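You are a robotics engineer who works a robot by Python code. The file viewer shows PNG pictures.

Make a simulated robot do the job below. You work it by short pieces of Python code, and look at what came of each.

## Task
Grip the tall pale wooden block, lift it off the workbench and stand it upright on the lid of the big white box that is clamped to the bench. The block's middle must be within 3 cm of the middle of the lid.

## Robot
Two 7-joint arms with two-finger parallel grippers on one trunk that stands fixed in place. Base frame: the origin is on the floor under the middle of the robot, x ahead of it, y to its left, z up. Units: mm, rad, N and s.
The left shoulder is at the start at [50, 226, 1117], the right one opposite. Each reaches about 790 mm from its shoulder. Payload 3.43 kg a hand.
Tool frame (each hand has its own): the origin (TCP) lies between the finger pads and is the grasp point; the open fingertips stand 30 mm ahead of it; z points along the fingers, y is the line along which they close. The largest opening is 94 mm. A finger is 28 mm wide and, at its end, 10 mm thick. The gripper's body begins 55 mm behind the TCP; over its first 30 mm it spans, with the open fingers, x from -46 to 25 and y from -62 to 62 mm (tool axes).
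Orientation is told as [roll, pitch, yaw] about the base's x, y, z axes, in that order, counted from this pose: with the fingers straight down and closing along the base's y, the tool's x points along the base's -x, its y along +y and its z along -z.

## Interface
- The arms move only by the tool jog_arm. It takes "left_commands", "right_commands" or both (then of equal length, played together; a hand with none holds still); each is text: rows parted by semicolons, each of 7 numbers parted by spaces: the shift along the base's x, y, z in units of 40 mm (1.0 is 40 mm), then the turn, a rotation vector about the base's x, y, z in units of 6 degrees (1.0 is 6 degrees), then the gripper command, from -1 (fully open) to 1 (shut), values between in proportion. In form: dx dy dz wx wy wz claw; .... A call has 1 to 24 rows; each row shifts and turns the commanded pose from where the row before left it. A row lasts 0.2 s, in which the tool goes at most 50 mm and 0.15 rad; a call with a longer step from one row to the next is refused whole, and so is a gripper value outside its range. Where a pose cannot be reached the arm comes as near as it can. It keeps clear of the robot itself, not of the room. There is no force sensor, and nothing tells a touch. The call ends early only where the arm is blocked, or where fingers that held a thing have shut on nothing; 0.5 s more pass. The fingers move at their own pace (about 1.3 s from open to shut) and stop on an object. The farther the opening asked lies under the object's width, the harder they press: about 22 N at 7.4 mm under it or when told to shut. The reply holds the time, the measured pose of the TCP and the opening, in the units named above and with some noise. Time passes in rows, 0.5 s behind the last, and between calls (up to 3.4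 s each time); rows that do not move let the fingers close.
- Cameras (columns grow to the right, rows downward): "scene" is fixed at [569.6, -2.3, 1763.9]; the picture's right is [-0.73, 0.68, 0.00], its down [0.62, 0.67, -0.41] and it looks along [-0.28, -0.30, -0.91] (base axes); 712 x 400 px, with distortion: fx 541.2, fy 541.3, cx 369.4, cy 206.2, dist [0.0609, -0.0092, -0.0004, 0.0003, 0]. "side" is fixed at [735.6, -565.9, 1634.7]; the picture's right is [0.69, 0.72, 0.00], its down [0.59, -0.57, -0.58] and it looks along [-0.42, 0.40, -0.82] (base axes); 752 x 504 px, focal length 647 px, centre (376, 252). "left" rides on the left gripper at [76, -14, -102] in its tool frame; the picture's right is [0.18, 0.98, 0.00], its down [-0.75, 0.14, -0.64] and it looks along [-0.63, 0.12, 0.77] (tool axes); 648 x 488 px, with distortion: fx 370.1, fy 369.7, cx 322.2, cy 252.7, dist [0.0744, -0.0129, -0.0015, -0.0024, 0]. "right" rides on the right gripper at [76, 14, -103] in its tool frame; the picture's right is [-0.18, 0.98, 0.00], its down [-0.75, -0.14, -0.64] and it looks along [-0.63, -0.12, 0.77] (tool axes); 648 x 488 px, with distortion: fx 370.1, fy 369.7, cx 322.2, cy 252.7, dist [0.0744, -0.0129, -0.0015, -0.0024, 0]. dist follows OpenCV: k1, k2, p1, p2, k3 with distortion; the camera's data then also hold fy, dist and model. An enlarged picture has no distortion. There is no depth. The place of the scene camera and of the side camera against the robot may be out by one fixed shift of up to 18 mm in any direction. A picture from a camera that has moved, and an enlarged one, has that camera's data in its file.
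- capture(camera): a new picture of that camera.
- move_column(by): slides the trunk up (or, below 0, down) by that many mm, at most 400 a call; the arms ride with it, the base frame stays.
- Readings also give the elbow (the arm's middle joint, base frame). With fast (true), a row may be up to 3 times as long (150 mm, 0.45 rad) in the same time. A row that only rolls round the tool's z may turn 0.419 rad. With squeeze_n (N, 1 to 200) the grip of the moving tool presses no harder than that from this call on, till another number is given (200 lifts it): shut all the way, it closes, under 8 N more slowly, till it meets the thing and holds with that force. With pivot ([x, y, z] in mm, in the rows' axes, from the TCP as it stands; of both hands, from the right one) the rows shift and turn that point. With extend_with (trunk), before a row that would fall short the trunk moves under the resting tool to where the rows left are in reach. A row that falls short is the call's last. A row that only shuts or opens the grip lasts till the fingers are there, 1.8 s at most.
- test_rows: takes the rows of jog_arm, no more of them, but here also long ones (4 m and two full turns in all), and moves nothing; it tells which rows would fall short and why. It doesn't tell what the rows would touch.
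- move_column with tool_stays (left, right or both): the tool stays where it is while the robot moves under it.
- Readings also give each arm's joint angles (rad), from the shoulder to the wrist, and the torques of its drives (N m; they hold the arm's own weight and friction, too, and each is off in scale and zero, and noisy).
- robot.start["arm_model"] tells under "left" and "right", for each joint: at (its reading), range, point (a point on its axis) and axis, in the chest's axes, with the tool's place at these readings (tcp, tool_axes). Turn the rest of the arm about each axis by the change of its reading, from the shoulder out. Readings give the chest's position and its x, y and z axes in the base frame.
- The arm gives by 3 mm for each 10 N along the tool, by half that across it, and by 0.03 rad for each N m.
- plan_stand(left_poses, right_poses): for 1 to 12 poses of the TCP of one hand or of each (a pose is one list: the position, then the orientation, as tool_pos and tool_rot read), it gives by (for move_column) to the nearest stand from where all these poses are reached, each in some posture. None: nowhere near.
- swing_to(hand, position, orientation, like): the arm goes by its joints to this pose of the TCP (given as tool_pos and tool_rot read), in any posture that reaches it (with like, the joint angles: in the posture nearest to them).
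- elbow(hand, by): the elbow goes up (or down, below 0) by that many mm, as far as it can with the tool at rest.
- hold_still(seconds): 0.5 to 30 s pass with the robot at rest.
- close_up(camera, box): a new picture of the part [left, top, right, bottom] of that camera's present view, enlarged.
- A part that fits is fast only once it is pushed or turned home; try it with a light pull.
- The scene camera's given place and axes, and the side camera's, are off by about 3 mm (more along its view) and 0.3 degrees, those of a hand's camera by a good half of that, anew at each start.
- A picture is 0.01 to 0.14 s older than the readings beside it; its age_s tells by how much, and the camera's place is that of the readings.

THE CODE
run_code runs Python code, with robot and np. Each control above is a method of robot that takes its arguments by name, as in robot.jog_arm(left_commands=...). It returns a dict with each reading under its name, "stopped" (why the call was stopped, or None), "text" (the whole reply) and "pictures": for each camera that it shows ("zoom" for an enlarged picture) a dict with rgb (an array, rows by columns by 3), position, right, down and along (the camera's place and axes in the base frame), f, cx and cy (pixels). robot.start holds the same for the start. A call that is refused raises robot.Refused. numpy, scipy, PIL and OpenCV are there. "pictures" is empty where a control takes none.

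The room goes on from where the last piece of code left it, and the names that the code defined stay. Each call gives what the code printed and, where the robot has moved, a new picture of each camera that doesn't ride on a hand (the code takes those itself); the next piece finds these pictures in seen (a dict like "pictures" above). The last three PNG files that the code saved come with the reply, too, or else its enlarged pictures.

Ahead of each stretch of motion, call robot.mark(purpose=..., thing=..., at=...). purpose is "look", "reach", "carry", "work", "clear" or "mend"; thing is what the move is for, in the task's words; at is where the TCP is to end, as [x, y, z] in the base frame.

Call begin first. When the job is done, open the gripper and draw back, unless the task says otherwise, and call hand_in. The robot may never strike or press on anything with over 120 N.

Request:
begin()

```text
The code runs in /workdir/runs/start0.
clock: 0.0
left_tool_pos: [407.6, -42.8, 1154.4]
left_tool_rot: [0.001, 0.0, 0.001]
left_grip_width: 94.1
left_joint angles: [1.958, 0.044, -1.312, 1.288, -1.253, 1.927, -1.789]
left_joint torques: [13.4, 0.71, 3.73, -1.37, -0.19, 0.13, 0.1]
left_elbow: [331.6, 220.6, 1237.3]
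right_tool_pos: [251.5, -323.5, 1243.6]
right_tool_rot: [0.002, -0.001, 0.002]
right_grip_width: 94.3
right_joint angles: [0.18, 2.173, 0.593, 1.866, -0.677, 1.997, -2.503]
right_joint torques: [4.78, 10.24, 3.85, -5.43, -0.01, 0.06, 0.0]
right_elbow: [34.3, -470.0, 1298.5]
trunk travel left (down, up): [-144.0, 123.0]
chest position: [-1.0, -0.4, 1116.3]
chest axes: [[1.0, 0.0, 0.0], [0.0, 1.0, 0.0], [0.0, 0.0, 1.0]]
at 0 s; pictures: scene, side
```

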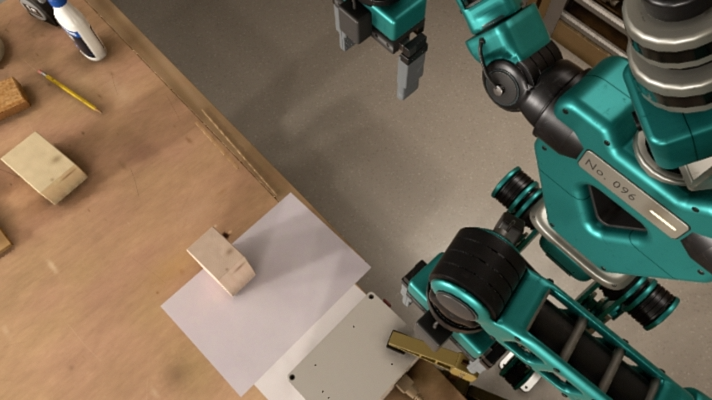

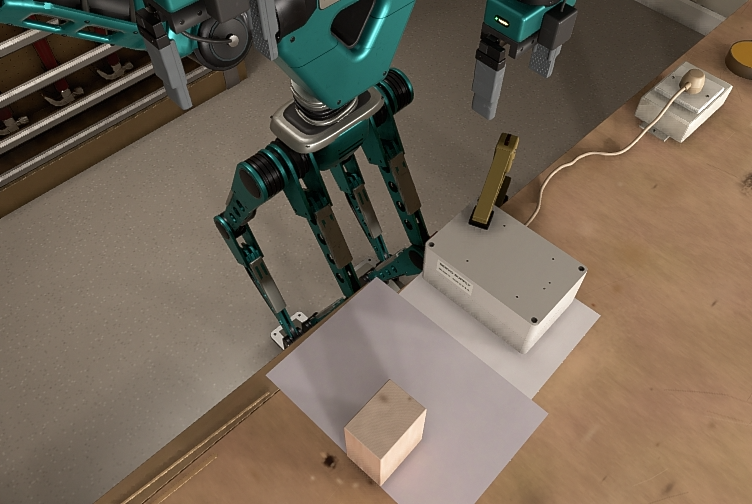

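```python
from PIL import Image
import cv2
print(robot.start.keys())
for k,v in robot.start['pictures'].items():
    print(k,{a:b for a,b in v.items() if a!='rgb'})
print(robot.start['arm_model'])
P={}
for c in ['scene','side','left','right']:
    r=robot.capture(camera=c)
    P[c]=r['pictures'][c]
    print(c,{a:b for a,b in P[c].items() if a!='rgb'})
def save(p,n,s=1):
    im=Image.fromarray(np.asarray(p['rgb']).astype(np.uint8))
    if s!=1: im=im.resize((int(im.width*s),int(im.height*s)),Image.LANCZOS)
    im.save(n)
save(P['scene'],'scene.png',2);save(P['left'],'left.png',1.5);save(P['right'],'right.png',1.5)
```

```text
dict_keys(['stopped', 'text', 'clock', 'left_tool_pos', 'left_tool_rot', 'left_grip_width', 'left_joint angles', 'left_joint torques', 'left_elbow', 'right_tool_pos', 'right_tool_rot', 'right_grip_width', 'right_joint angles', 'right_joint torques', 'right_elbow', 'trunk travel left (down, up)', 'chest position', 'chest axes', 'pictures', 'arm_model'])
scene {'position': array([ 569.6,   -2.3, 1763.9]), 'right': array([-0.7301,  0.6833,  0.    ]), 'down': array([ 0.6226,  0.6652, -0.4122]), 'along': array([-0.2817, -0.301 , -0.9111]), 'f': 541.2, 'cx': 369.4, 'cy': 206.2, 'fy': 541.3, 'dist': array([ 0.0609, -0.0092, -0.0004,  0.0003,  0.    ]), 'model': 'radial', 'age_s': 0.069}
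right {'position': array([ 174. , -310.3, 1346.5]), 'right': array([0.183 , 0.9831, 0.0016]), 'down': array([ 0.7537, -0.1415,  0.6418]), 'along': array([ 0.6311, -0.1162, -0.7669]), 'f': 370.1, 'cx': 322.2, 'cy': 252.7, 'fy': 369.7, 'dist': array([ 0.0744, -0.0129, -0.0015, -0.0024,  0.    ]), 'model': 'radial', 'age_s': 0.086}
left {'position': array([ 332.9,  -56.9, 1257.4]), 'right': array([-1.841e-01,  9.829e-01,  2.000e-04]), 'down': array([0.7537, 0.1412, 0.6419]), 'along': array([ 0.6308,  0.1183, -0.7668]), 'f': 370.1, 'cx': 322.2, 'cy': 252.7, 'fy': 369.7, 'dist': array([ 0.0744, -0.0129, -0.0015, -0.0024,  0.    ]), 'model': 'radial', 'age_s': 0.082}
side {'position': array([ 735.6, -565.9, 1634.7]), 'right': array([0.6923, 0.7216, 0.    ]), 'down': array([ 0.5894, -0.5655, -0.5768]), 'along': array([-0.4162,  0.3993, -0.8169]), 'f': 646.6, 'cx': 376.0, 'cy': 252.0, 'age_s': 0.093}
{'left': {'at': [1.95878, 0.04416, -1.31249, 1.28823, -1.25315, 1.92597, -1.78826], 'range': [[-1.15192, 2.96706], [-0.40143, 2.56563], [-2.56563, 2.56563], [0.03491, 2.51327], [-2.86234, 2.86234], [-2.00713, 2.00713], [-3.00197, 3.00197]], 'point': [[50.0, 161.2, 0.0], [50.0, 225.6, 0.0], [134.3, 229.7, 34.5], [329.8, 219.7, 119.9], [367.0, 139.9, 158.5], [407.6, -43.1, 228.0], [407.6, -43.1, 173.0]], 'axis': [[0.0, -1.0, 0.0], [-0.3784, 0.0, 0.9256], [-0.9247, -0.0442, -0.378], [0.3763, -0.2551, -0.8907], [-0.203, 0.9153, -0.348], [0.9763, 0.2165, -0.0002], [0.0002, 0.0002, 1.0]], 'slides': [False, False, False, False, False, False, False], 'tcp': [407.5, -43.1, 38.0], 'tool_axes': [[-1.0, -0.0007, 0.0002], [-0.0007, 1.0, -0.0002], [-0.0002, -0.0002, -1.0]]}, 'right': {'at': [0.17942, 2.17293, 0.59428, 1.86611, -0.67736, 1.99701, -2.5028], 'range': [[-1.15192, 2.96706], [-0.40143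, 2.56563], [-2.56563, 2.56563], [0.03491, 2.51327], [-2.86234, 2.86234], [-2.00713, 2.00713], [-3.00197, 3.00197]], 'point': [[50.0, -161.2, 0.0], [50.0, -225.6, 0.0], [40.8, -300.7, 50.8], [33.9, -469.6, 181.4], [105.0, -432.4, 234.4], [251.1, -323.8, 317.1], [251.0, -323.8, 262.1]], 'axis': [[0.0, -1.0, 0.0], [-0.9839, 0.0, -0.1785], [-0.1011, -0.8241, 0.5574], [-0.6727, 0.4694, 0.572], [0.7306, 0.5433, 0.4136], [-0.5973, 0.802, 0.0016], [-0.0008, 0.0014, -1.0]], 'slides': [False, False, False, False, False, False, False], 'tcp': [250.9, -323.6, 127.1], 'tool_axes': [[-1.0, -0.0013, 0.0008], [-0.0013, 1.0, 0.0014], [-0.0008, 0.0014, -1.0]]}}
scene {'position': array([ 569.6,   -2.3, 1763.9]), 'right': array([-0.7301,  0.6833,  0.    ]), 'down': array([ 0.6226,  0.6652, -0.4122]), 'along': array([-0.2817, -0.301 , -0.9111]), 'f': 541.2, 'cx': 369.4, 'cy': 206.2, 'fy': 541.3, 'dist': array([ 0.0609, -0.0092, -0.0004,  0.0003,  0.    ]), 'model': 'radial', 'age_s': 0.069}
side {'position': array([ 735.6, -565.9, 1634.7]), 'right': array([0.6923, 0.7216, 0.    ]), 'down': array([ 0.5894, -0.5655, -0.5768]), 'along': array([-0.4162,  0.3993, -0.8169]), 'f': 646.6, 'cx': 376.0, 'cy': 252.0, 'age_s': 0.093}
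left {'position': array([ 332.9,  -56.9, 1257.4]), 'right': array([-1.841e-01,  9.829e-01,  2.000e-04]), 'down': array([0.7537, 0.1412, 0.6419]), 'along': array([ 0.6308,  0.1183, -0.7668]), 'f': 370.1, 'cx': 322.2, 'cy': 252.7, 'fy': 369.7, 'dist': array([ 0.0744, -0.0129, -0.0015, -0.0024,  0.    ]), 'model': 'radial', 'age_s': 0.082}
right {'position': array([ 174. , -310.3, 1346.5]), 'right': array([0.183 , 0.9831, 0.0016]), 'down': array([ 0.7537, -0.1415,  0.6418]), 'along': array([ 0.6311, -0.1162, -0.7669]), 'f': 370.1, 'cx': 322.2, 'cy': 252.7, 'fy': 369.7, 'dist': array([ 0.0744, -0.0129, -0.0015, -0.0024,  0.    ]), 'model': 'radial', 'age_s': 0.086}
at 0 s; pictures: scene.png, left.png, right.png
```

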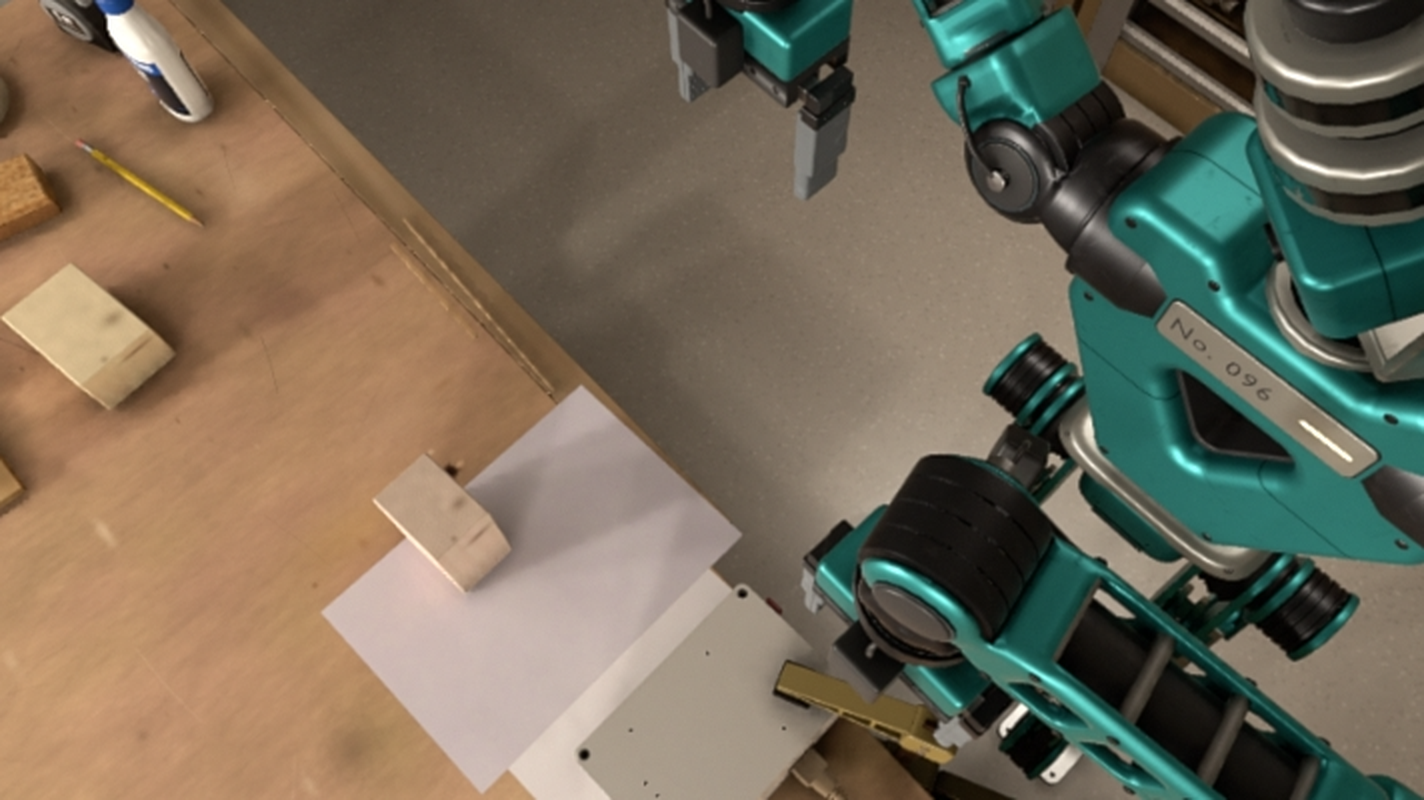

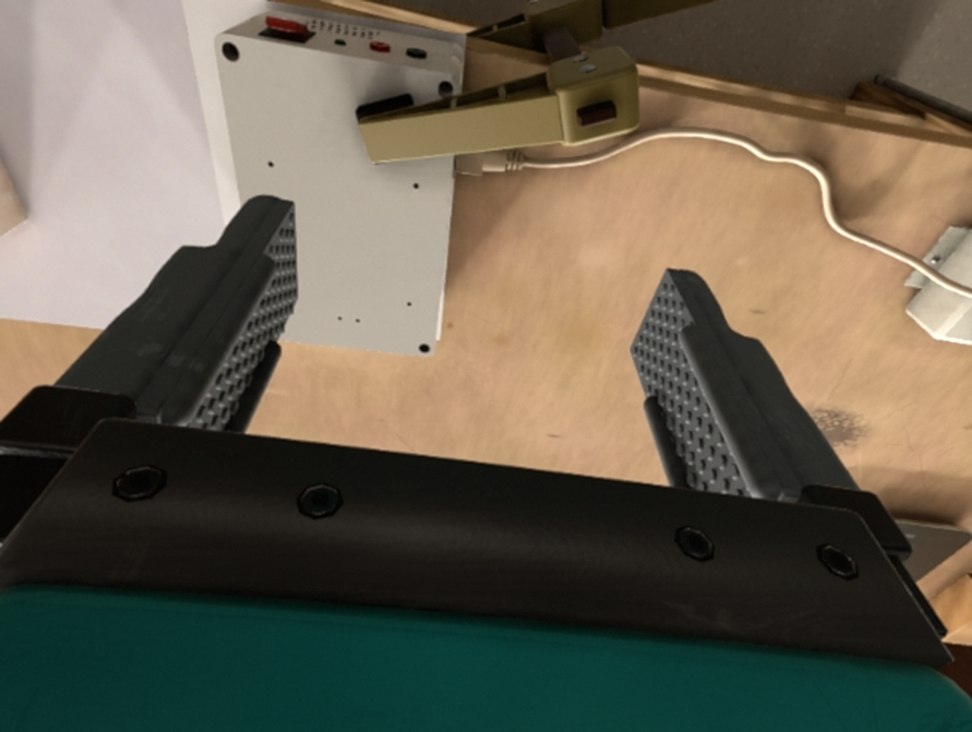

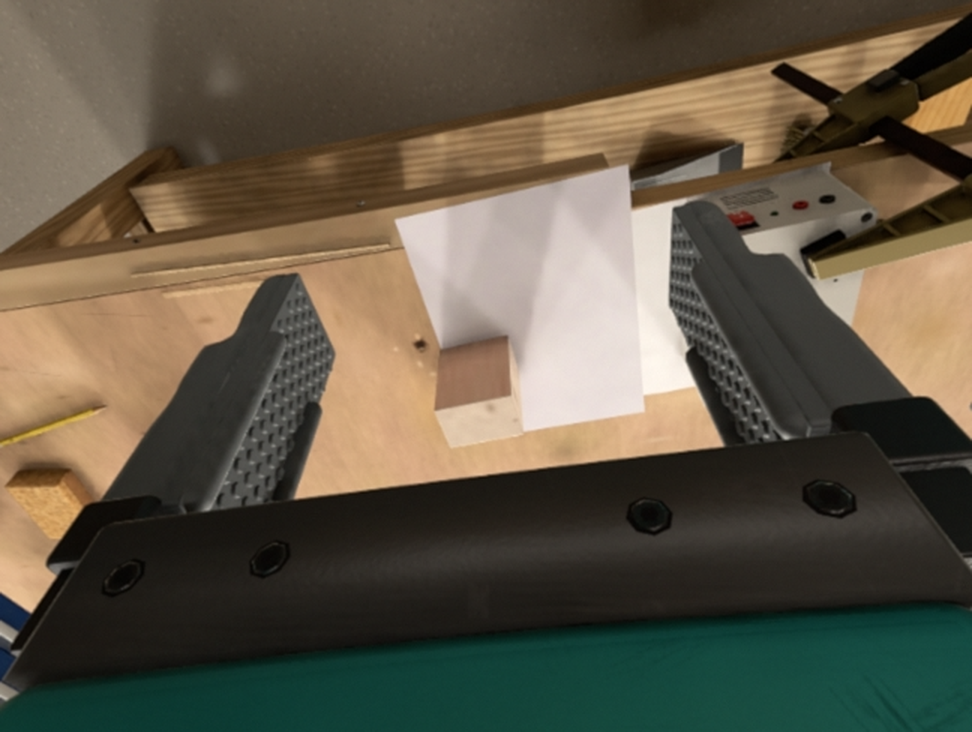

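```python
Z={}
def zoom(name,c,box):
    r=robot.close_up(camera=c,box=box); p=r['pictures']['zoom']; Z[name]=p; save(p,name+'.png'); print(name,p['rgb'].shape,{a:b for a,b in p.items() if a!='rgb'})
zoom('sc_b1','scene',[160,205,290,315])
zoom('sd_b1','side',[315,365,455,500])
zoom('sc_b2','scene',[0,110,130,220])
```

```text
sc_b1 (398, 712, 3) {'position': array([ 569.6,   -2.3, 1763.9]), 'right': array([-0.7301,  0.6833,  0.    ]), 'down': array([ 0.6226,  0.6652, -0.4122]), 'along': array([-0.2817, -0.301 , -0.9111]), 'f': 1964.7, 'cx': 876.4, 'cy': 4.1, 'age_s': 0.069}
sd_b1 (504, 752, 3) {'position': array([ 735.6, -565.9, 1634.7]), 'right': array([0.6923, 0.7216, 0.    ]), 'down': array([ 0.5894, -0.5655, -0.5768]), 'along': array([-0.4162,  0.3993, -0.8169]), 'f': 2413.8, 'cx': 342.4, 'cy': -421.9, 'age_s': 0.093}
sc_b2 (398, 712, 3) {'position': array([ 569.6,   -2.3, 1763.9]), 'right': array([-0.7301,  0.6833,  0.    ]), 'down': array([ 0.6226,  0.6652, -0.4122]), 'along': array([-0.2817, -0.301 , -0.9111]), 'f': 1982.6, 'cx': 1345.7, 'cy': 347.6, 'age_s': 0.069}
at 0 s; pictures: sc_b1.png, sd_b1.png, sc_b2.png
```

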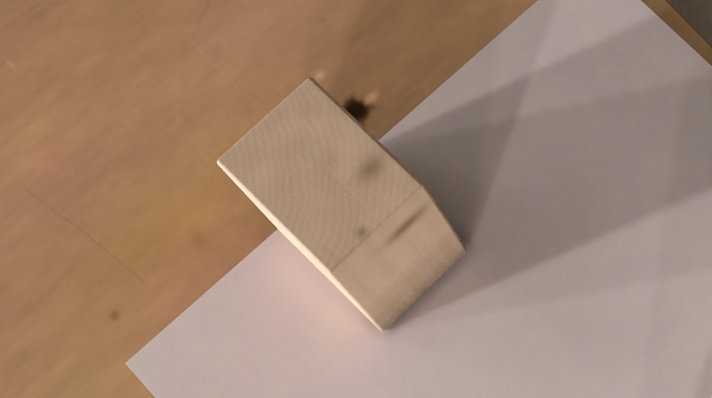

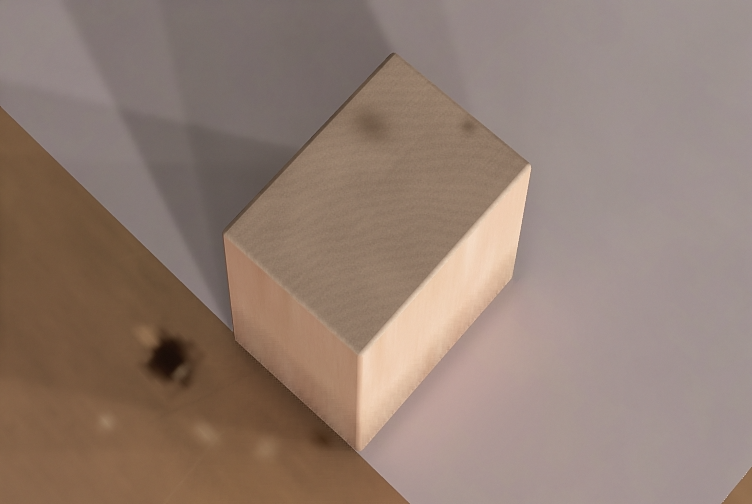

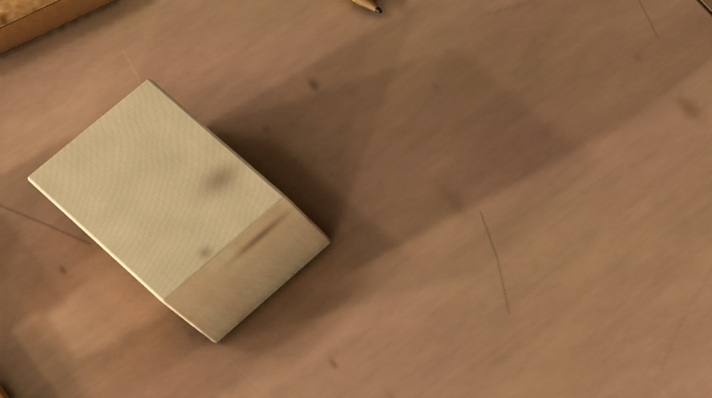

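```python
def ray(p,u,v):
    if 'dist' in p and p.get('dist') is not None:
        K=np.array([[p['f'],0,p['cx']],[0,p.get('fy',p['f']),p['cy']],[0,0,1]])
        x,y=cv2.undistortPoints(np.array([[[u,v]]],float),K,np.array(p['dist'],float))[0,0]
    else: x,y=(u-p['cx'])/p['f'],(v-p['cy'])/p['f']
    d=x*np.array(p['right'])+y*np.array(p['down'])+np.array(p['along'])
    return np.array(p['position'],float),d/np.linalg.norm(d)
def tri(*obs):
    A=np.zeros((3,3));b=np.zeros(3);R=[ray(*o) for o in obs]
    for o,d in R:
        M=np.eye(3)-np.outer(d,d);A+=M;b+=M@o
    X=np.linalg.solve(A,b)
    return X.round(1),[round(float(np.linalg.norm(np.cross(X-o,d))),1) for o,d in R]
def onz(p,u,v,z):
    o,d=ray(p,u,v);return (o+d*(z-o[2])/d[2]).round(1)
def proj(p,X):
    q=np.array(X,float)-p['position'];c=np.array([q@p['right'],q@p['down'],q@p['along']])
    if p.get('dist') is not None:
        K=np.array([[p['f'],0,p['cx']],[0,p.get('fy',p['f']),p['cy']],[0,0,1]])
        return cv2.projectPoints(c[None],np.zeros(3),np.zeros(3),K,np.array(p['dist'],float))[0][0,0]
    return np.array([p['cx']+p['f']*c[0]/c[2],p['cy']+p['f']*c[1]/c[2]])
a,b=Z['sc_b1'],Z['sd_b1']
for n,s,t in [('A',(310,78),(224,235)),('B',(218,161),(361,356)),('C',(331,272),(531,165)),('D',(421,185),(393,53)),("C'",(384,331),(513,279))]:
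    print(n,tri((a,*s),(b,*t)))
print('paper',tri((P['scene'],290.5,192.5),(P['side'],266,375)),tri((P['scene'],371,268),(P['side'],378,277)),tri((P['scene'],241,396),(P['side'],548,413)))
zoom('sc_box','scene',[270,280,450,400])
zoom('sd_box','side',[400,180,610,370])
zoom('r_b1','right',[255,205,385,315])
```

```text
A (array([ 529.3, -418.2,  947.5]), [1.9, 1.9])
B (array([ 582.4, -413.9,  947.7]), [1.9, 1.9])
C (array([ 576.7, -338.5,  948.9]), [2.2, 2.2])
D (array([ 523.8, -343.2,  949.9]), [1.6, 1.6])
C' (array([ 576.7, -338.6,  850.2]), [2.7, 2.7])
paper (array([ 377.8, -423.7,  852.6]), [1.7, 1.7]) (array([ 369.6, -213.3,  854.3]), [2.1, 2.1]) (array([ 663.7, -200.6,  854.1]), [2.7, 2.7])
sc_box (398, 712, 3) {'position': array([ 569.6,   -2.3, 1763.9]), 'right': array([-0.7301,  0.6833,  0.    ]), 'down': array([ 0.6226,  0.6652, -0.4122]), 'along': array([-0.2817, -0.301 , -0.9111]), 'f': 1811.4, 'cx': 387.2, 'cy': -246.3, 'age_s': 0.069}
sd_box (504, 752, 3) {'position': array([ 735.6, -565.9, 1634.7]), 'right': array([0.6923, 0.7216, 0.    ]), 'down': array([ 0.5894, -0.5655, -0.5768]), 'along': array([-0.4162,  0.3993, -0.8169]), 'f': 1715.1, 'cx': 33.8, 'cy': 191.0, 'age_s': 0.093}
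r_b1 (488, 648, 3) {'position': array([ 174. , -310.3, 1346.5]), 'right': array([0.183 , 0.9831, 0.0016]), 'down': array([ 0.7537, -0.1415,  0.6418]), 'along': array([ 0.6311, -0.1162, -0.7669]), 'f': 1640.6, 'cx': 333.3, 'cy': 211.3, 'age_s': 0.086}
at 0 s; pictures: sc_box.png, sd_box.png, r_b1.png
```

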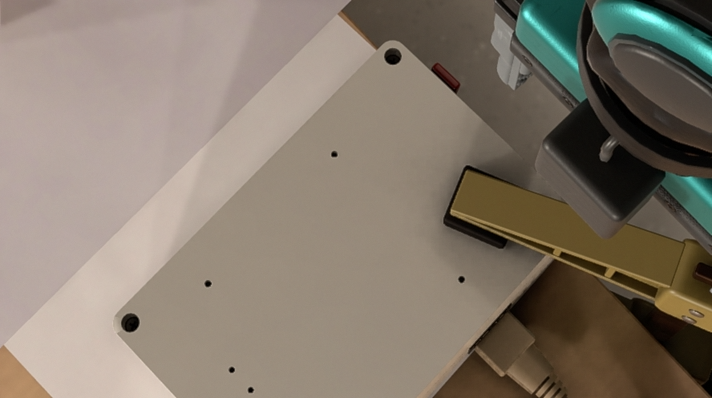

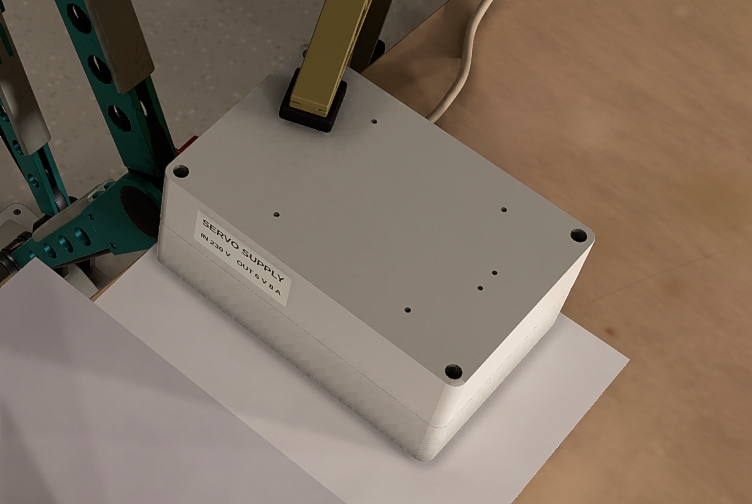

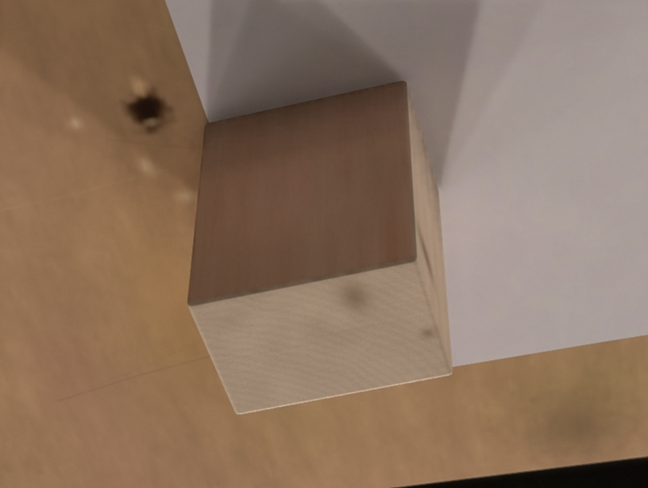

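```python
p=Z['sc_b2']
for bot,top in [((216,343),(164,301)),((330,242),(282,195))]:
    B=onz(p,*bot,852)
    best=min(np.arange(0,150,.5),key=lambda h:np.linalg.norm(proj(p,B+[0,0,h])-top))
    print(B,best,proj(p,B+[0,0,best]))
print([onz(p,*q,852+best) for q in [(148,79),(27,179),(164,301),(282,195)]])
a,b=Z['sc_box'],Z['sd_box']
for n,s,t in [('h--',(392.5,56),(181,171.5)),('h+-',(130,322.5),(453.5,371.5)),('s1',(334,154),(276.5,214.5)),('s2',(208,283.5),(408,310)),('s3',(461.5,279.5),(374.5,121.5)),('s4',(232,370),(480,288.5)),('s5',(251,390),(494.5,272.5))]:
    print(n,tri((a,*s),(b,*t)))
zoom('l_box','left',[120,0,400,250])
zoom('r_box','right',[440,60,648,220])
zoom('sd_clamp','side',[430,120,560,250])
```

```text
[ 702.7 -695.5  852. ] 48.5 [164.09217857 301.32614564]
[ 630.3 -706.4  852. ] 50.5 [282.35300488 194.79232105]
[array([ 645.1, -812. ,  902.5]), array([ 718. , -800.8,  902.5]), array([ 702.3, -694.1,  902.5]), array([ 630.4, -706.4,  902.5])]
h-- (array([ 418.8, -161.1,  932.7]), [1.9, 1.9])
h+- (array([ 585.6, -152.9,  931.9]), [2.1, 2.1])
s1 (array([ 469.7, -146. ,  932.6]), [1.9, 1.9])
s2 (array([ 549.6, -142. ,  931.9]), [2.2, 2.2])
s3 (array([466. , -66.1, 932.8]), [2.0, 2.0])
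s4 (array([ 565.9, -107.2,  931.4]), [2.1, 2.1])
s5 (array([565.3, -95.2, 932.1]), [2.1, 2.1])
l_box (488, 648, 3) {'position': array([ 332.9,  -56.9, 1257.4]), 'right': array([-1.841e-01,  9.829e-01,  2.000e-04]), 'down': array([0.7537, 0.1412, 0.6419]), 'along': array([ 0.6308,  0.1183, -0.7668]), 'f': 745.8, 'cx': 444.6, 'cy': 492.6, 'age_s': 0.082}
r_box (488, 648, 3) {'position': array([ 174. , -310.3, 1346.5]), 'right': array([0.183 , 0.9831, 0.0016]), 'down': array([ 0.7537, -0.1415,  0.6418]), 'along': array([ 0.6311, -0.1162, -0.7669]), 'f': 1149.1, 'cx': -340.8, 'cy': 583.7, 'age_s': 0.086}
sd_clamp (504, 752, 3) {'position': array([ 735.6, -565.9, 1634.7]), 'right': array([0.6923, 0.7216, 0.    ]), 'down': array([ 0.5894, -0.5655, -0.5768]), 'along': array([-0.4162,  0.3993, -0.8169]), 'f': 2506.6, 'cx': -85.4, 'cy': 511.8, 'age_s': 0.093}
at 0 s; pictures: l_box.png, r_box.png, sd_clamp.png
```

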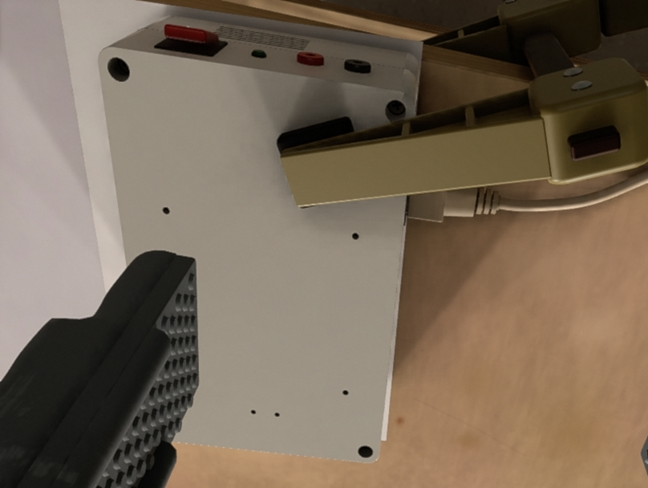

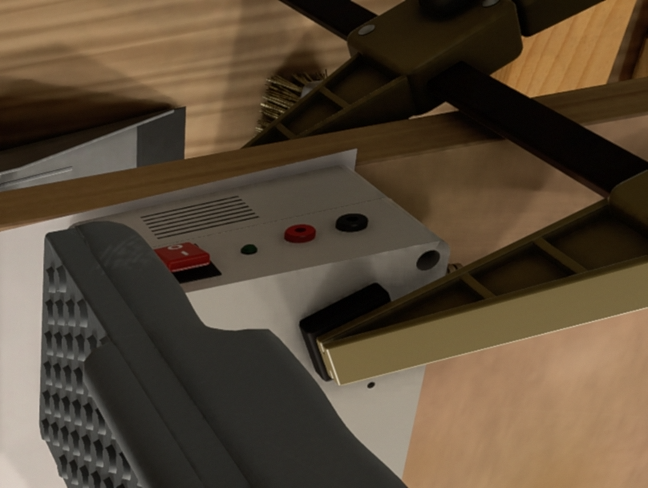

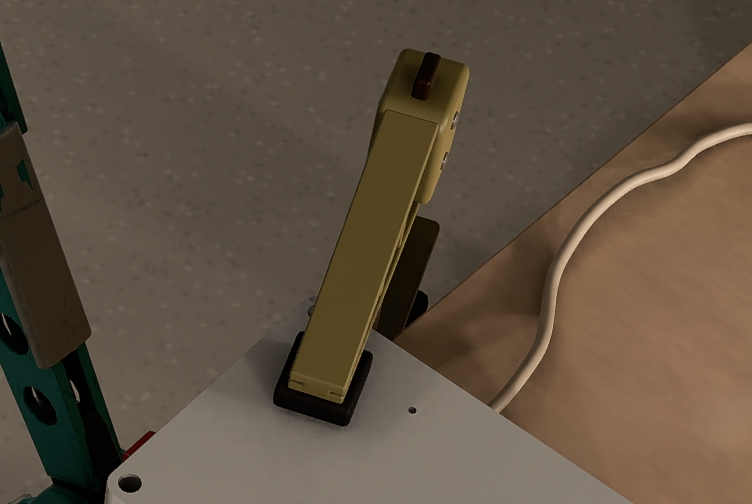

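```python
from scipy.optimize import least_squares
obs={
'A':[('sc_b1',310,78),('sd_b1',224,235),('r_b1',188,304)],
'B':[('sc_b1',218,161),('sd_b1',361,356),('r_b1',237,414)],
'C':[('sc_b1',331,272),('sd_b1',531,165),('r_b1',452,374)],
'D':[('sc_b1',421,185),('sd_b1',393,53),('r_b1',416,261)],
"A'":[('sd_b1',235,340),('r_b1',206,123)],
"D'":[('sc_b1',465,249),('r_b1',406,81)],
"C'":[('sc_b1',384,331),('sd_b1',513,279)],
'knot':[('sc_b1',356,107),('sd_b1',169,358),('r_b1',146,109)],
'h--':[('sc_box',392.5,56),('sd_box',181,171.5),('l_box',118.5,69.5)],
'h+-':[('sc_box',130,322.5),('sd_box',453.5,371.5)],
'h++':[('sd_box',579,235.5),('l_box',365.5,451.5)],
'h-+':[('l_box',395,109.5),('r_box',428,260)],
's1':[('sc_box',334,154),('sd_box',276.5,214.5),('l_box',166,210.5)],
's3':[('sc_box',461.5,279.5),('sd_box',374.5,121.5),('l_box',355.5,236.5),('r_box',371.5,385)],
's4':[('sc_box',232,370),('sd_box',480,288.5),('l_box',253.5,412)],
's5':[('sc_box',251,390),('sd_box',494.5,272.5),('l_box',277,414.5)],
's6':[('sd_box',504,210),('l_box',345.5,392.5)],
}
from scipy.spatial.transform import Rotation as Rot
cams=['sc','sd','l','r']
def adj(name,x):
    p=dict(Z[name]);i=cams.index(name.split('_')[0]);c=x[3+6*i:9+6*i]
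    R=Rot.from_rotvec(c[3:]).as_matrix()
    p['position']=p['position']+c[:3]+(x[:3] if i<2 else 0)
    for k in['right','down','along']:p[k]=R@p[k]
    return p
def BA():
    names=list(obs)
    X0=np.concatenate([tri(*[(Z[n],u,v) for n,u,v in obs[k]])[0] for k in names])
    def res(x):
        r=list(x[:3]/10)
        for i in range(4):
            s=1 if i<2 else .6
            r+=list(x[3+6*i:6+6*i]/(2.5*s))+list(x[6+6*i:9+6*i]/(np.radians(.25)*s))
        C={n:adj(n,x) for n in set(o[0] for k in names for o in obs[k])}
        for j,k in enumerate(names):
            for n,u,v in obs[k]: r+=list((proj(C[n],x[27+3*j:30+3*j])-[u,v])/1.5)
        return np.array(r)
    s=least_squares(res,np.r_[np.zeros(27),X0],x_scale='jac')
    cov=np.linalg.inv(s.jac.T@s.jac);sd=np.sqrt(np.diag(cov))
    print(s.cost,s.x[:3].round(1),s.x[3:27].reshape(4,6).round(4))
    pts={k:s.x[27+3*j:30+3*j] for j,k in enumerate(names)}
    for j,k in enumerate(names):print(k,pts[k].round(1),sd[27+3*j:30+3*j].round(1))
    return s.x,pts
xx,pts=BA()
print('block top',np.mean([pts[k] for k in 'ABCD'],0),'lid',np.mean([pts[k] for k in ['h--','h+-','h++','h-+']],0))
sc,sd,lb,rb=[adj(n,xx) for n in['sc_box','sd_clamp','l_box','r_box']]
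print('clamp tip',tri((sd,290,375),(lb,280,157),(sc,466,170)),tri((sd,346,391),(lb,299,207),(sc,451,208)))
print('clamp top',tri((sd,386,110),(lb,541,118)),tri((sd,438,124),(lb,551,177)))
print('pad',[onz(sd,u,v,pts['s3'][2]) for u,v in [(273,405),(348,427)]])
```

```text
5.938800525477012 [-7.2 -3.3  7.5] [[-4.7100e-02 -6.9100e-01  1.7166e+00 -6.0000e-04 -3.4000e-03  2.0000e-04]
 [-4.0020e-01  4.8480e-01 -1.2448e+00 -2.8000e-03  2.7000e-03 -9.0000e-04]
 [-2.2990e-01  5.2360e-01  2.4260e-01  4.0000e-04  3.0000e-04  8.0000e-04]
 [ 3.9090e-01 -4.4930e-01 -4.1240e-01 -6.0000e-04  2.0000e-04 -9.0000e-04]]
A [ 523.2 -423.2  958.2] [2.2 2.  2.8]
B [ 576.1 -418.9  958.6] [2.4 2.  2.8]
C [ 570.4 -343.8  958.7] [2.3 1.7 2.8]
D [ 517.4 -348.2  959.5] [2.1 1.7 2.7]
A' [ 522.5 -423.3  861.7] [2.2 2.1 3.5]
D' [ 516.9 -347.9  862.7] [2.2 1.8 3.5]
C' [ 570.4 -343.8  859.9] [2.4 1.8 3.7]
knot [ 511.8 -443.   862.5] [2.2 2.2 3.5]
h-- [ 412.4 -166.2  940.3] [1.6 1.4 2.9]
h+- [ 579.1 -158.3  939.7] [2.4 1.5 2.9]
h++ [574.3 -53.5 939.3] [2.4 1.7 2.9]
h-+ [406.8 -61.8 939.9] [1.6 1.5 3. ]
s1 [ 463.2 -151.3  940.1] [1.8 1.4 2.8]
s3 [459.4 -71.3 939.7] [1.8 1.5 2.8]
s4 [ 559.5 -112.6  939.3] [2.3 1.5 2.8]
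s5 [ 558.8 -100.6  939.6] [2.3 1.5 2.8]
s6 [539.4 -67.7 939.4] [2.2 1.6 2.9]
block top [ 546.75307462 -383.51718741  958.77026357] lid [ 493.12781714 -109.94526933  939.82246853]
clamp tip (array([ 427. , -102.5,  957.7]), [0.0, 0.2, 0.3]) (array([444.5, -94.4, 958.2]), [0.8, 0.5, 1.1])
clamp top (array([387.9, -13.9, 995.6]), [0.5, 0.5]) (array([405. ,  -5.7, 995.3]), [0.4, 0.4])
pad [array([ 423.8, -104.6,  939.7]), array([448.5, -93.1, 939.7])]
at 0 s; pictures: none, as the robot has not moved
```

```python
def bez(ctrl,n):
    c=np.array(ctrl,float);t=np.linspace(0,1,400)
    from math import comb
    k=len(c)-1
    C=sum(comb(k,i)*((1-t)**(k-i)*t**i)[:,None]*c[i] for i in range(k+1))
    L=np.r_[0,np.cumsum(np.linalg.norm(np.diff(C,axis=0),axis=1))]
    u=np.linspace(0,1,n+1);s=(1-np.cos(np.pi*u))/2
    return np.stack([np.interp(s*L[-1],L,C[:,j]) for j in range(3)],1),s
def rows(ctrl,n,rot_deg=(0,0,0),g=-1):
    Q,s=bez(ctrl,n);d=np.diff(Q,axis=0)/40;w=np.diff(s)[:,None]*np.array(rot_deg)/6
    return '; '.join(' '.join('%.4f'%v for v in [*d[i],*w[i],g]) for i in range(n))
def show(r):
    for k in ['stopped','clock','right_tool_pos','right_tool_rot','right_grip_width','right_joint angles','right_joint torques','right_elbow','left_tool_pos','left_elbow','chest position']:print(k,r.get(k))
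R0=np.array([251.0,-323.6,1243.6]);L0=np.array([407.6,-42.8,1154.4])
pre=np.array([546.8,-383.5,1025.])
r1=rows([R0,[450,-365,1215],pre+[0,0,90],pre],13,(0,0,4.5))
l1=rows([L0,[395,115,1154.4]],13)
print(robot.test_rows(right_commands=r1,left_commands=l1)['text'])
def seg(d,yaw=0,g=-1):return '%.3f %.3f %.3f 0 0 %.3f %d'%(*(np.array(d)/40),yaw/6,g)
rr='; '.join([r1,seg([0,0,-93]),seg([0,0,120]),seg([-54,273,0],-1.7),seg([0,0,-42]),seg([0,0,110])])
ll='; '.join([l1]+[seg([0,0,0])]*5)
print(robot.test_rows(right_commands=rr,left_commands=ll)['text'])
print(r1)
```

```text
every row is in reach
right hand would fall short: row 16, 17, 18 (row 16: joint 1, 2 at its end (1 is at the shoulder); short by 59.0 mm and 0.0 rad; another posture of the arm reaches the last pose; with extend_with the robot looks for a place from which the rows are in reach)
0.1418 -0.0295 -0.0210 0.0000 0.0000 0.0109 -1.0000; 0.4162 -0.0864 -0.0685 0.0000 0.0000 0.0321 -1.0000; 0.6629 -0.1372 -0.1320 0.0000 0.0000 0.0514 -1.0000; 0.8637 -0.1780 -0.2191 0.0000 0.0000 0.0677 -1.0000; 1.0012 -0.2051 -0.3329 0.0000 0.0000 0.0800 -1.0000; 1.0590 -0.2153 -0.4697 0.0000 0.0000 0.0878 -1.0000; 1.0245 -0.2065 -0.6161 0.0000 0.0000 0.0904 -1.0000; 0.8929 -0.1782 -0.7466 0.0000 0.0000 0.0878 -1.0000; 0.6764 -0.1335 -0.8225 0.0000 0.0000 0.0800 -1.0000; 0.4173 -0.0815 -0.8012 0.0000 0.0000 0.0677 -1.0000; 0.1873 -0.0362 -0.6617 0.0000 0.0000 0.0514 -1.0000; 0.0484 -0.0093 -0.4274 0.0000 0.0000 0.0321 -1.0000; 0.0034 -0.0007 -0.1463 0.0000 0.0000 0.0109 -1.0000
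at 0 s; pictures: scene, side
```

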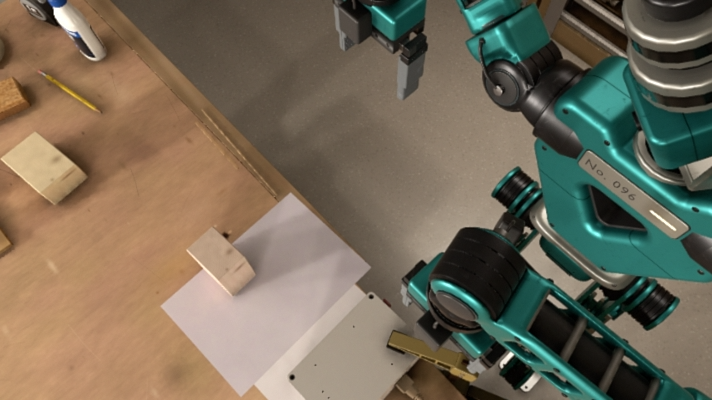

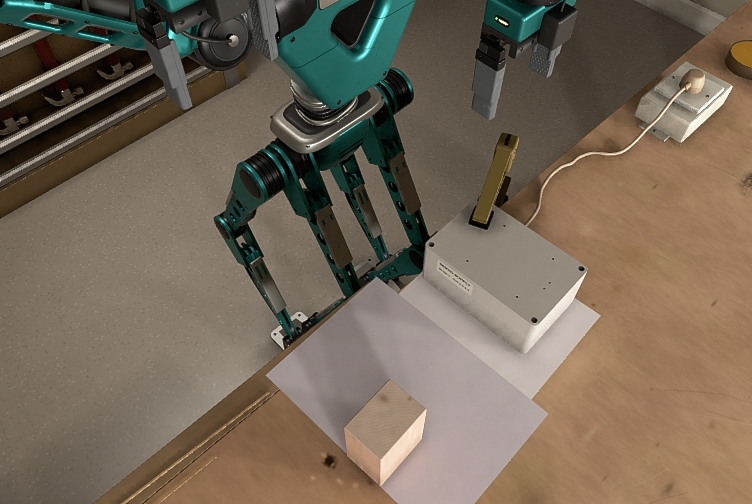

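```python
M=robot.start['arm_model']['right'];CH=np.array([0,0,1116.5])
def fk(q,M=M,ch=CH):
    R=np.eye(3);t=np.zeros(3);J=[]
    for i in range(7):
        p=np.array(M['point'][i]);a=np.array(M['axis'][i]);a=a/np.linalg.norm(a)
        J.append(R@p+t+ch)
        Ri=Rot.from_rotvec(a*(q[i]-M['at'][i])).as_matrix()
        t=R@(p-Ri@p)+t;R=R@Ri
    return R@np.array(M['tcp'])+t+ch,R@np.array(M['tool_axes']).T,np.array(J)
Rd=np.diag([-1.,1,-1])
lo,hi=np.array(M['range']).T
def ik(p,yaw,q0,w=1.0,ch=CH):
    Rt=Rot.from_euler('z',yaw,degrees=True).as_matrix()@Rd
    def f(q):
        x,R,_=fk(q,ch=ch);return np.r_[x-p,300*Rot.from_matrix(R@Rt.T).as_rotvec(),w*(q-q0)]
    s=least_squares(f,np.clip(q0,lo+1e-3,hi-1e-3),bounds=(lo,hi));return s.x,np.linalg.norm(s.fun[:6])
q0=np.array(M['at'])
np.set_printoptions(suppress=True,linewidth=160)
q=q0
for p in bez([R0,[450,-365,1215],pre+[0,0,90],pre],13)[0][::2]:
    q,e=ik(p,2,q);print(p.round(),q.round(2),round(e,1),fk(q)[2][3].round())
rng=np.random.default_rng(0)
for nm,p in [('pre',pre),('place',np.array([493,-110,1012.]))]:
    S=[]
    for i in range(50):
        q,e=ik(p,4,rng.uniform(lo,hi),.3)
        if e<1:S.append(q)
    S.sort(key=lambda q:q[0]);print(nm)
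    for q in S:print(q.round(2),fk(q)[2][3].round(),'margin',np.minimum(q-lo,hi-q).min().round(2))
print(robot.plan_stand(right_poses=[[546.8,-383.5,932,0,0,.08],[493,-110,1012,0,0,.05],[493,-110,1120,0,0,.05]])['text'])
```

```text
[ 251. -324. 1244.] [ 0.17  2.17  0.6   1.87 -0.68  2.   -2.53] 0.0 [  35. -470. 1297.]
[ 273. -328. 1240.] [ 0.11  2.19  0.6   1.82 -0.72  1.97 -2.58] 0.0 [  47. -467. 1303.]
[ 334. -341. 1226.] [-0.08  2.25  0.6   1.68 -0.8   1.87 -2.7 ] 0.0 [  82. -454. 1315.]
[ 417. -358. 1194.] [-0.34  2.35  0.6   1.46 -0.86  1.75 -2.85] 0.0 [ 140. -434. 1319.]
[ 493. -373. 1139.] [-0.62  2.44  0.62  1.22 -0.87  1.62 -2.99] 0.0 [ 203. -413. 1301.]
[ 537. -382. 1074.] [-0.9   2.42  0.82  1.09 -1.02  1.58 -3.  ] 0.0 [ 245. -416. 1253.]
[ 547. -383. 1031.] [-0.99  2.41  0.81  1.09 -1.04  1.49 -3.  ] 0.0 [ 254. -417. 1235.]
pre
[-1.15  2.33  1.15  1.1   1.87 -1.6   0.16] [ 257. -433. 1200.] margin 0.0
[-1.13  2.34  1.1   1.1  -1.24  1.58 -2.98] [ 256. -432. 1204.] margin 0.02
[-0.86  2.57  0.4   1.1   2.44 -1.32 -0.02] [ 258. -384. 1273.] margin 0.0
[ 1.43  0.76 -0.92  1.1   1.2  -2.01  0.15] [ 280. -425. 1097.] margin 0.0
[ 1.43  0.76 -0.92  1.1   1.2  -2.01  0.15] [ 280. -425. 1097.] margin 0.0
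[ 1.43  0.76 -0.92  1.1   1.2  -2.01  0.15] [ 280. -425. 1097.] margin 0.0
[ 1.43  0.76 -0.92  1.1   1.2  -2.01  0.15] [ 280. -425. 1097.] margin 0.0
[ 1.43  0.76 -0.92  1.1   1.2  -2.01  0.15] [ 280. -425. 1097.] margin 0.0
[ 1.43  0.76 -0.92  1.1  -1.94  2.01 -2.99] [ 280. -424. 1097.] margin 0.0
[ 1.47 -0.15  1.    1.1   1.94  2.01  2.24] [ 352. -196. 1097.] margin 0.0
[ 1.49 -0.17  1.05  1.1   1.89  1.98  2.23] [ 352. -193. 1103.] margin 0.02
[ 1.54  0.81 -1.14  1.1  -1.78  1.92 -2.96] [ 273. -433. 1118.] margin 0.04
[ 1.62 -0.22  1.3   1.1  -1.48 -1.85 -0.95] [ 350. -178. 1137.] margin 0.16
[ 1.65  0.83 -1.35  1.1   1.49 -1.84  0.19] [ 267. -438. 1138.] margin 0.17
[ 1.7  -0.23  1.44  1.1   1.53  1.77  2.19] [ 347. -175. 1157.] margin 0.17
[ 1.72 -0.24  1.48  1.1   1.5   1.75  2.19] [ 347. -174. 1162.] margin 0.17
[ 1.81  0.84 -1.65  1.1   1.67 -1.73  0.19] [ 261. -439. 1166.] margin 0.28
[ 1.84  0.84 -1.71  1.1  -1.44  1.71 -2.95] [ 261. -438. 1172.] margin 0.05
[ 1.84 -0.23  1.71  1.1  -1.84 -1.62 -0.93] [ 340. -175. 1194.] margin 0.17
[ 1.92  0.83 -1.86  1.1  -1.35  1.65 -2.96] [ 258. -436. 1187.] margin 0.04
[ 2.08  0.77 -2.18  1.1   1.99 -1.53  0.14] [ 255. -426. 1218.] margin 0.38
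[ 2.09 -0.13  2.21  1.1   0.85  1.38  2.35] [ 319. -202. 1257.] margin 0.27
[ 2.16 -0.08  2.35  1.1   0.69  1.32  2.41] [ 311. -216. 1273.] margin 0.21
[ 2.19 -0.03  2.45  1.1   0.59  1.29  2.46] [ 306. -228. 1282.] margin 0.11
[ 2.22 -0.    2.52  1.1  -2.64 -1.26 -0.64] [ 302. -237. 1288.] margin 0.04
[2.24 0.02 2.57 1.1  0.46 1.25 2.52] [ 299. -243. 1290.] margin 0.0
[2.24 0.02 2.57 1.1  0.46 1.25 2.52] [ 299. -243. 1290.] margin 0.0
place
[ 1.41  0.4  -1.05  1.49  1.37 -2.01  0.94] [ 335. -327. 1081.] margin 0.0
[ 1.41  0.4  -1.05  1.49  1.37 -2.01  0.94] [ 335. -327. 1081.] margin 0.0
[ 1.41  0.4  -1.05  1.49  1.37 -2.01  0.94] [ 335. -327. 1081.] margin 0.0
[ 1.41  0.4  -1.05  1.49  1.37 -2.01  0.94] [ 335. -327. 1081.] margin 0.0
[ 1.41  0.4  -1.05  1.49  1.37 -2.01  0.94] [ 335. -327. 1081.] margin 0.0
[ 1.41  0.4  -1.05  1.49  1.37 -2.01  0.94] [ 335. -327. 1081.] margin 0.0
[ 1.59  0.46 -1.32  1.49  1.57 -1.83  0.96] [ 330. -344. 1127.] margin 0.18
[ 1.66  0.48 -1.42  1.49  1.63 -1.77  0.96] [ 328. -347. 1143.] margin 0.24
[ 1.82  0.48 -1.66  1.49  1.79 -1.62  0.94] [ 320. -348. 1184.] margin 0.39
[ 1.82  0.48 -1.66  1.49 -1.35  1.62 -2.2 ] [ 320. -348. 1184.] margin 0.39
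[ 1.82  0.48 -1.66  1.49 -1.35  1.61 -2.2 ] [ 320. -348. 1185.] margin 0.39
[ 1.96  0.46 -1.86  1.49  1.93 -1.49  0.9 ] [ 312. -342. 1219.] margin 0.52
[ 2.05  0.42 -2.    1.49 -1.11  1.41 -2.27] [ 306. -334. 1241.] margin 0.57
[ 2.26  0.29 -2.34  1.49 -0.81  1.2  -2.42] [ 286. -298. 1295.] margin 0.22
[ 2.29  0.27 -2.38  1.49 -0.77  1.18 -2.44] [ 284. -293. 1300.] margin 0.18
[ 2.33  0.22 -2.47  1.49 -0.68  1.14 -2.5 ] [ 278. -279. 1311.] margin 0.1
[ 2.37  0.16 -2.55  1.49 -0.58  1.1  -2.56] [ 272. -263. 1322.] margin 0.02
[ 2.38  0.15 -2.57  1.49 -0.56  1.09 -2.58] [ 271. -260. 1323.] margin 0.0
by: 100.0
at 0 s; pictures: scene, side
```

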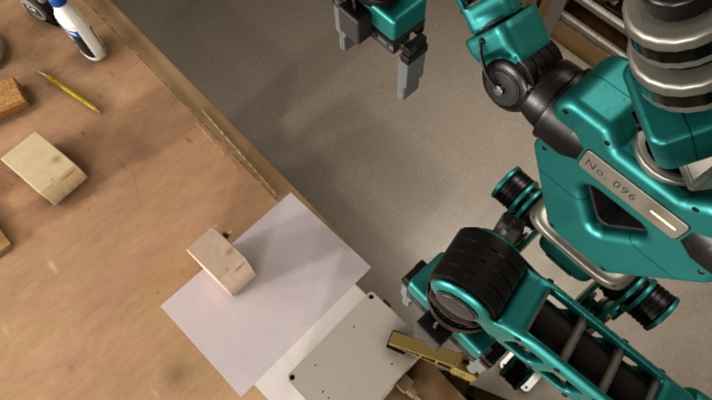

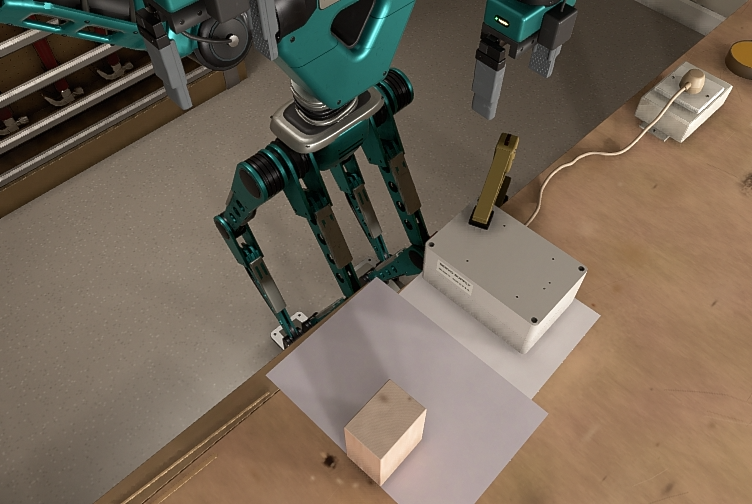

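```python
pre=np.array([546.8,-383.5,1050.])
for seed in ([1.6,0.83,-1.3,1.1,-1.65,1.85,-1.38],[1.84,0.84,-1.71,1.1,-1.44,1.71,-1.38]):
    qp,e=ik(pre,-85.5,np.array(seed));print('target',qp.round(2),e)
    for s in np.linspace(0,1,11):
        x,R,J=fk(q0+(qp-q0)*s);d=(pre-R0)/np.linalg.norm(pre-R0)
        print(round(s,1),x.round(),R[:,2].round(2),J[3].round(),np.linalg.norm(np.cross(x-R0,d)).round())
    q=qp
    for p in [[546.8,-383.5,932],[546.8,-383.5,1040],[520,-250,1050],[493,-110,1050],[493,-110,1010],[493,-110,1110]]:
        q,e=ik(np.array(p),-86,q);print(p,q.round(2),round(e,1),fk(q)[2][3].round())
for ps in ([[546.8,-383.5,932,0,0,-1.49]],[[546.8,-383.5,1050,0,0,-1.49]],[[493,-110,1012,0,0,-1.52]],[[520,-250,1050,0,0,-1.52]]):
    print(ps,robot.plan_stand(right_poses=ps)['text'])
```

```text
target [ 1.68  0.81 -1.3   1.06 -1.68  1.91 -1.4 ] 0.0007780602668226754
0.0 [ 251. -324. 1244.] [-0.  0. -1.] [  34. -470. 1298.] 0.0
0.1 [ 264. -378. 1236.] [ 0.08  0.13 -0.99] [  21. -493. 1258.] 51.0
0.2 [ 279. -427. 1213.] [ 0.15  0.24 -0.96] [  20. -512. 1216.] 95.0
0.3 [ 300. -462. 1180.] [ 0.18  0.34 -0.92] [  32. -524. 1176.] 127.0
0.4 [ 328. -482. 1140.] [ 0.18  0.41 -0.9 ] [  54. -529. 1140.] 143.0
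0.5 [ 363. -486. 1101.] [ 0.16  0.45 -0.88] [  86. -528. 1113.] 143.0
0.6 [ 403. -475. 1067.] [ 0.11  0.45 -0.88] [ 125. -520. 1096.] 129.0
0.7 [ 443. -453. 1043.] [ 0.06  0.42 -0.91] [ 166. -506. 1091.] 104.0
0.8 [ 481. -427. 1031.] [ 0.01  0.33 -0.94] [ 206. -486. 1098.] 72.0
0.9 [ 516. -403. 1033.] [-0.01  0.19 -0.98] [ 243. -461. 1117.] 38.0
1.0 [ 547. -383. 1050.] [ 0. -0. -1.] [ 272. -432. 1145.] 0.0
[546.8, -383.5, 932] [ 1.45  0.87 -1.34  1.16 -1.7   1.67 -1.36] 0.0 [ 260. -445. 1096.]
[546.8, -383.5, 1040] [ 1.66  0.82 -1.31  1.08 -1.67  1.89 -1.39] 0.0 [ 271. -434. 1141.]
[520, -250, 1050] [ 1.65  0.71 -1.28  1.38 -1.58  1.91 -0.96] 0.0 [ 292. -409. 1141.]
[493, -110, 1050] [ 1.66  0.44 -1.29  1.45 -1.53  1.89 -0.61] 0.0 [ 331. -338. 1146.]
[493, -110, 1010] [ 1.59  0.46 -1.32  1.5  -1.58  1.83 -0.61] 0.0 [ 330. -344. 1126.]
[493, -110, 1110] [ 1.76  0.39 -1.25  1.34 -1.47  1.99 -0.64] 0.0 [ 331. -324. 1178.]
target [ 1.88  0.82 -1.7   1.06 -1.43  1.76 -1.41] 0.0006469879646443864
0.0 [ 251. -324. 1244.] [-0.  0. -1.] [  34. -470. 1298.] 0.0
0.1 [ 263. -378. 1233.] [ 0.07  0.16 -0.98] [  19. -494. 1257.] 51.0
0.2 [ 279. -423. 1207.] [ 0.13  0.3  -0.94] [  17. -512. 1214.] 92.0
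0.3 [ 303. -455. 1169.] [ 0.16  0.41 -0.9 ] [  29. -524. 1173.] 120.0
0.4 [ 334. -468. 1128.] [ 0.16  0.5  -0.85] [  53. -529. 1139.] 131.0
0.5 [ 372. -465. 1088.] [ 0.12  0.54 -0.83] [  87. -528. 1114.] 126.0
0.6 [ 412. -447. 1055.] [ 0.07  0.54 -0.84] [ 127. -520. 1102.] 108.0
0.7 [ 451. -423. 1032.] [ 0.02  0.49 -0.87] [ 169. -506. 1103.] 84.0
0.8 [ 487. -400. 1022.] [-0.02  0.39 -0.92] [ 208. -486. 1118.] 60.0
0.9 [ 519. -385. 1027.] [-0.03  0.22 -0.98] [ 240. -462. 1145.] 35.0
1.0 [ 547. -383. 1050.] [ 0. -0. -1.] [ 262. -434. 1182.] 0.0
[546.8, -383.5, 932] [ 1.68  0.87 -1.75  1.16 -1.47  1.52 -1.36] 0.0 [ 259. -446. 1136.]
[546.8, -383.5, 1040] [ 1.87  0.83 -1.71  1.08 -1.43  1.74 -1.39] 0.0 [ 261. -436. 1178.]
[520, -250, 1050] [ 1.89  0.72 -1.68  1.38 -1.35  1.72 -0.98] 0.0 [ 279. -412. 1191.]
[493, -110, 1050] [ 1.89  0.46 -1.65  1.45 -1.29  1.67 -0.65] 0.0 [ 317. -343. 1204.]
[493, -110, 1010] [ 1.83  0.48 -1.68  1.5  -1.34  1.6  -0.63] 0.0 [ 320. -348. 1187.]
[493, -110, 1110] [ 1.98  0.42 -1.6   1.34 -1.23  1.79 -0.69] 0.0 [ 312. -332. 1231.]
[[546.8, -383.5, 932, 0, 0, -1.49]] by: 0.0
[[546.8, -383.5, 1050, 0, 0, -1.49]] by: 100.0
[[493, -110, 1012, 0, 0, -1.52]] by: 0.0
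[[520, -250, 1050, 0, 0, -1.52]] by: 100.0
at 0 s; pictures: scene, side
```

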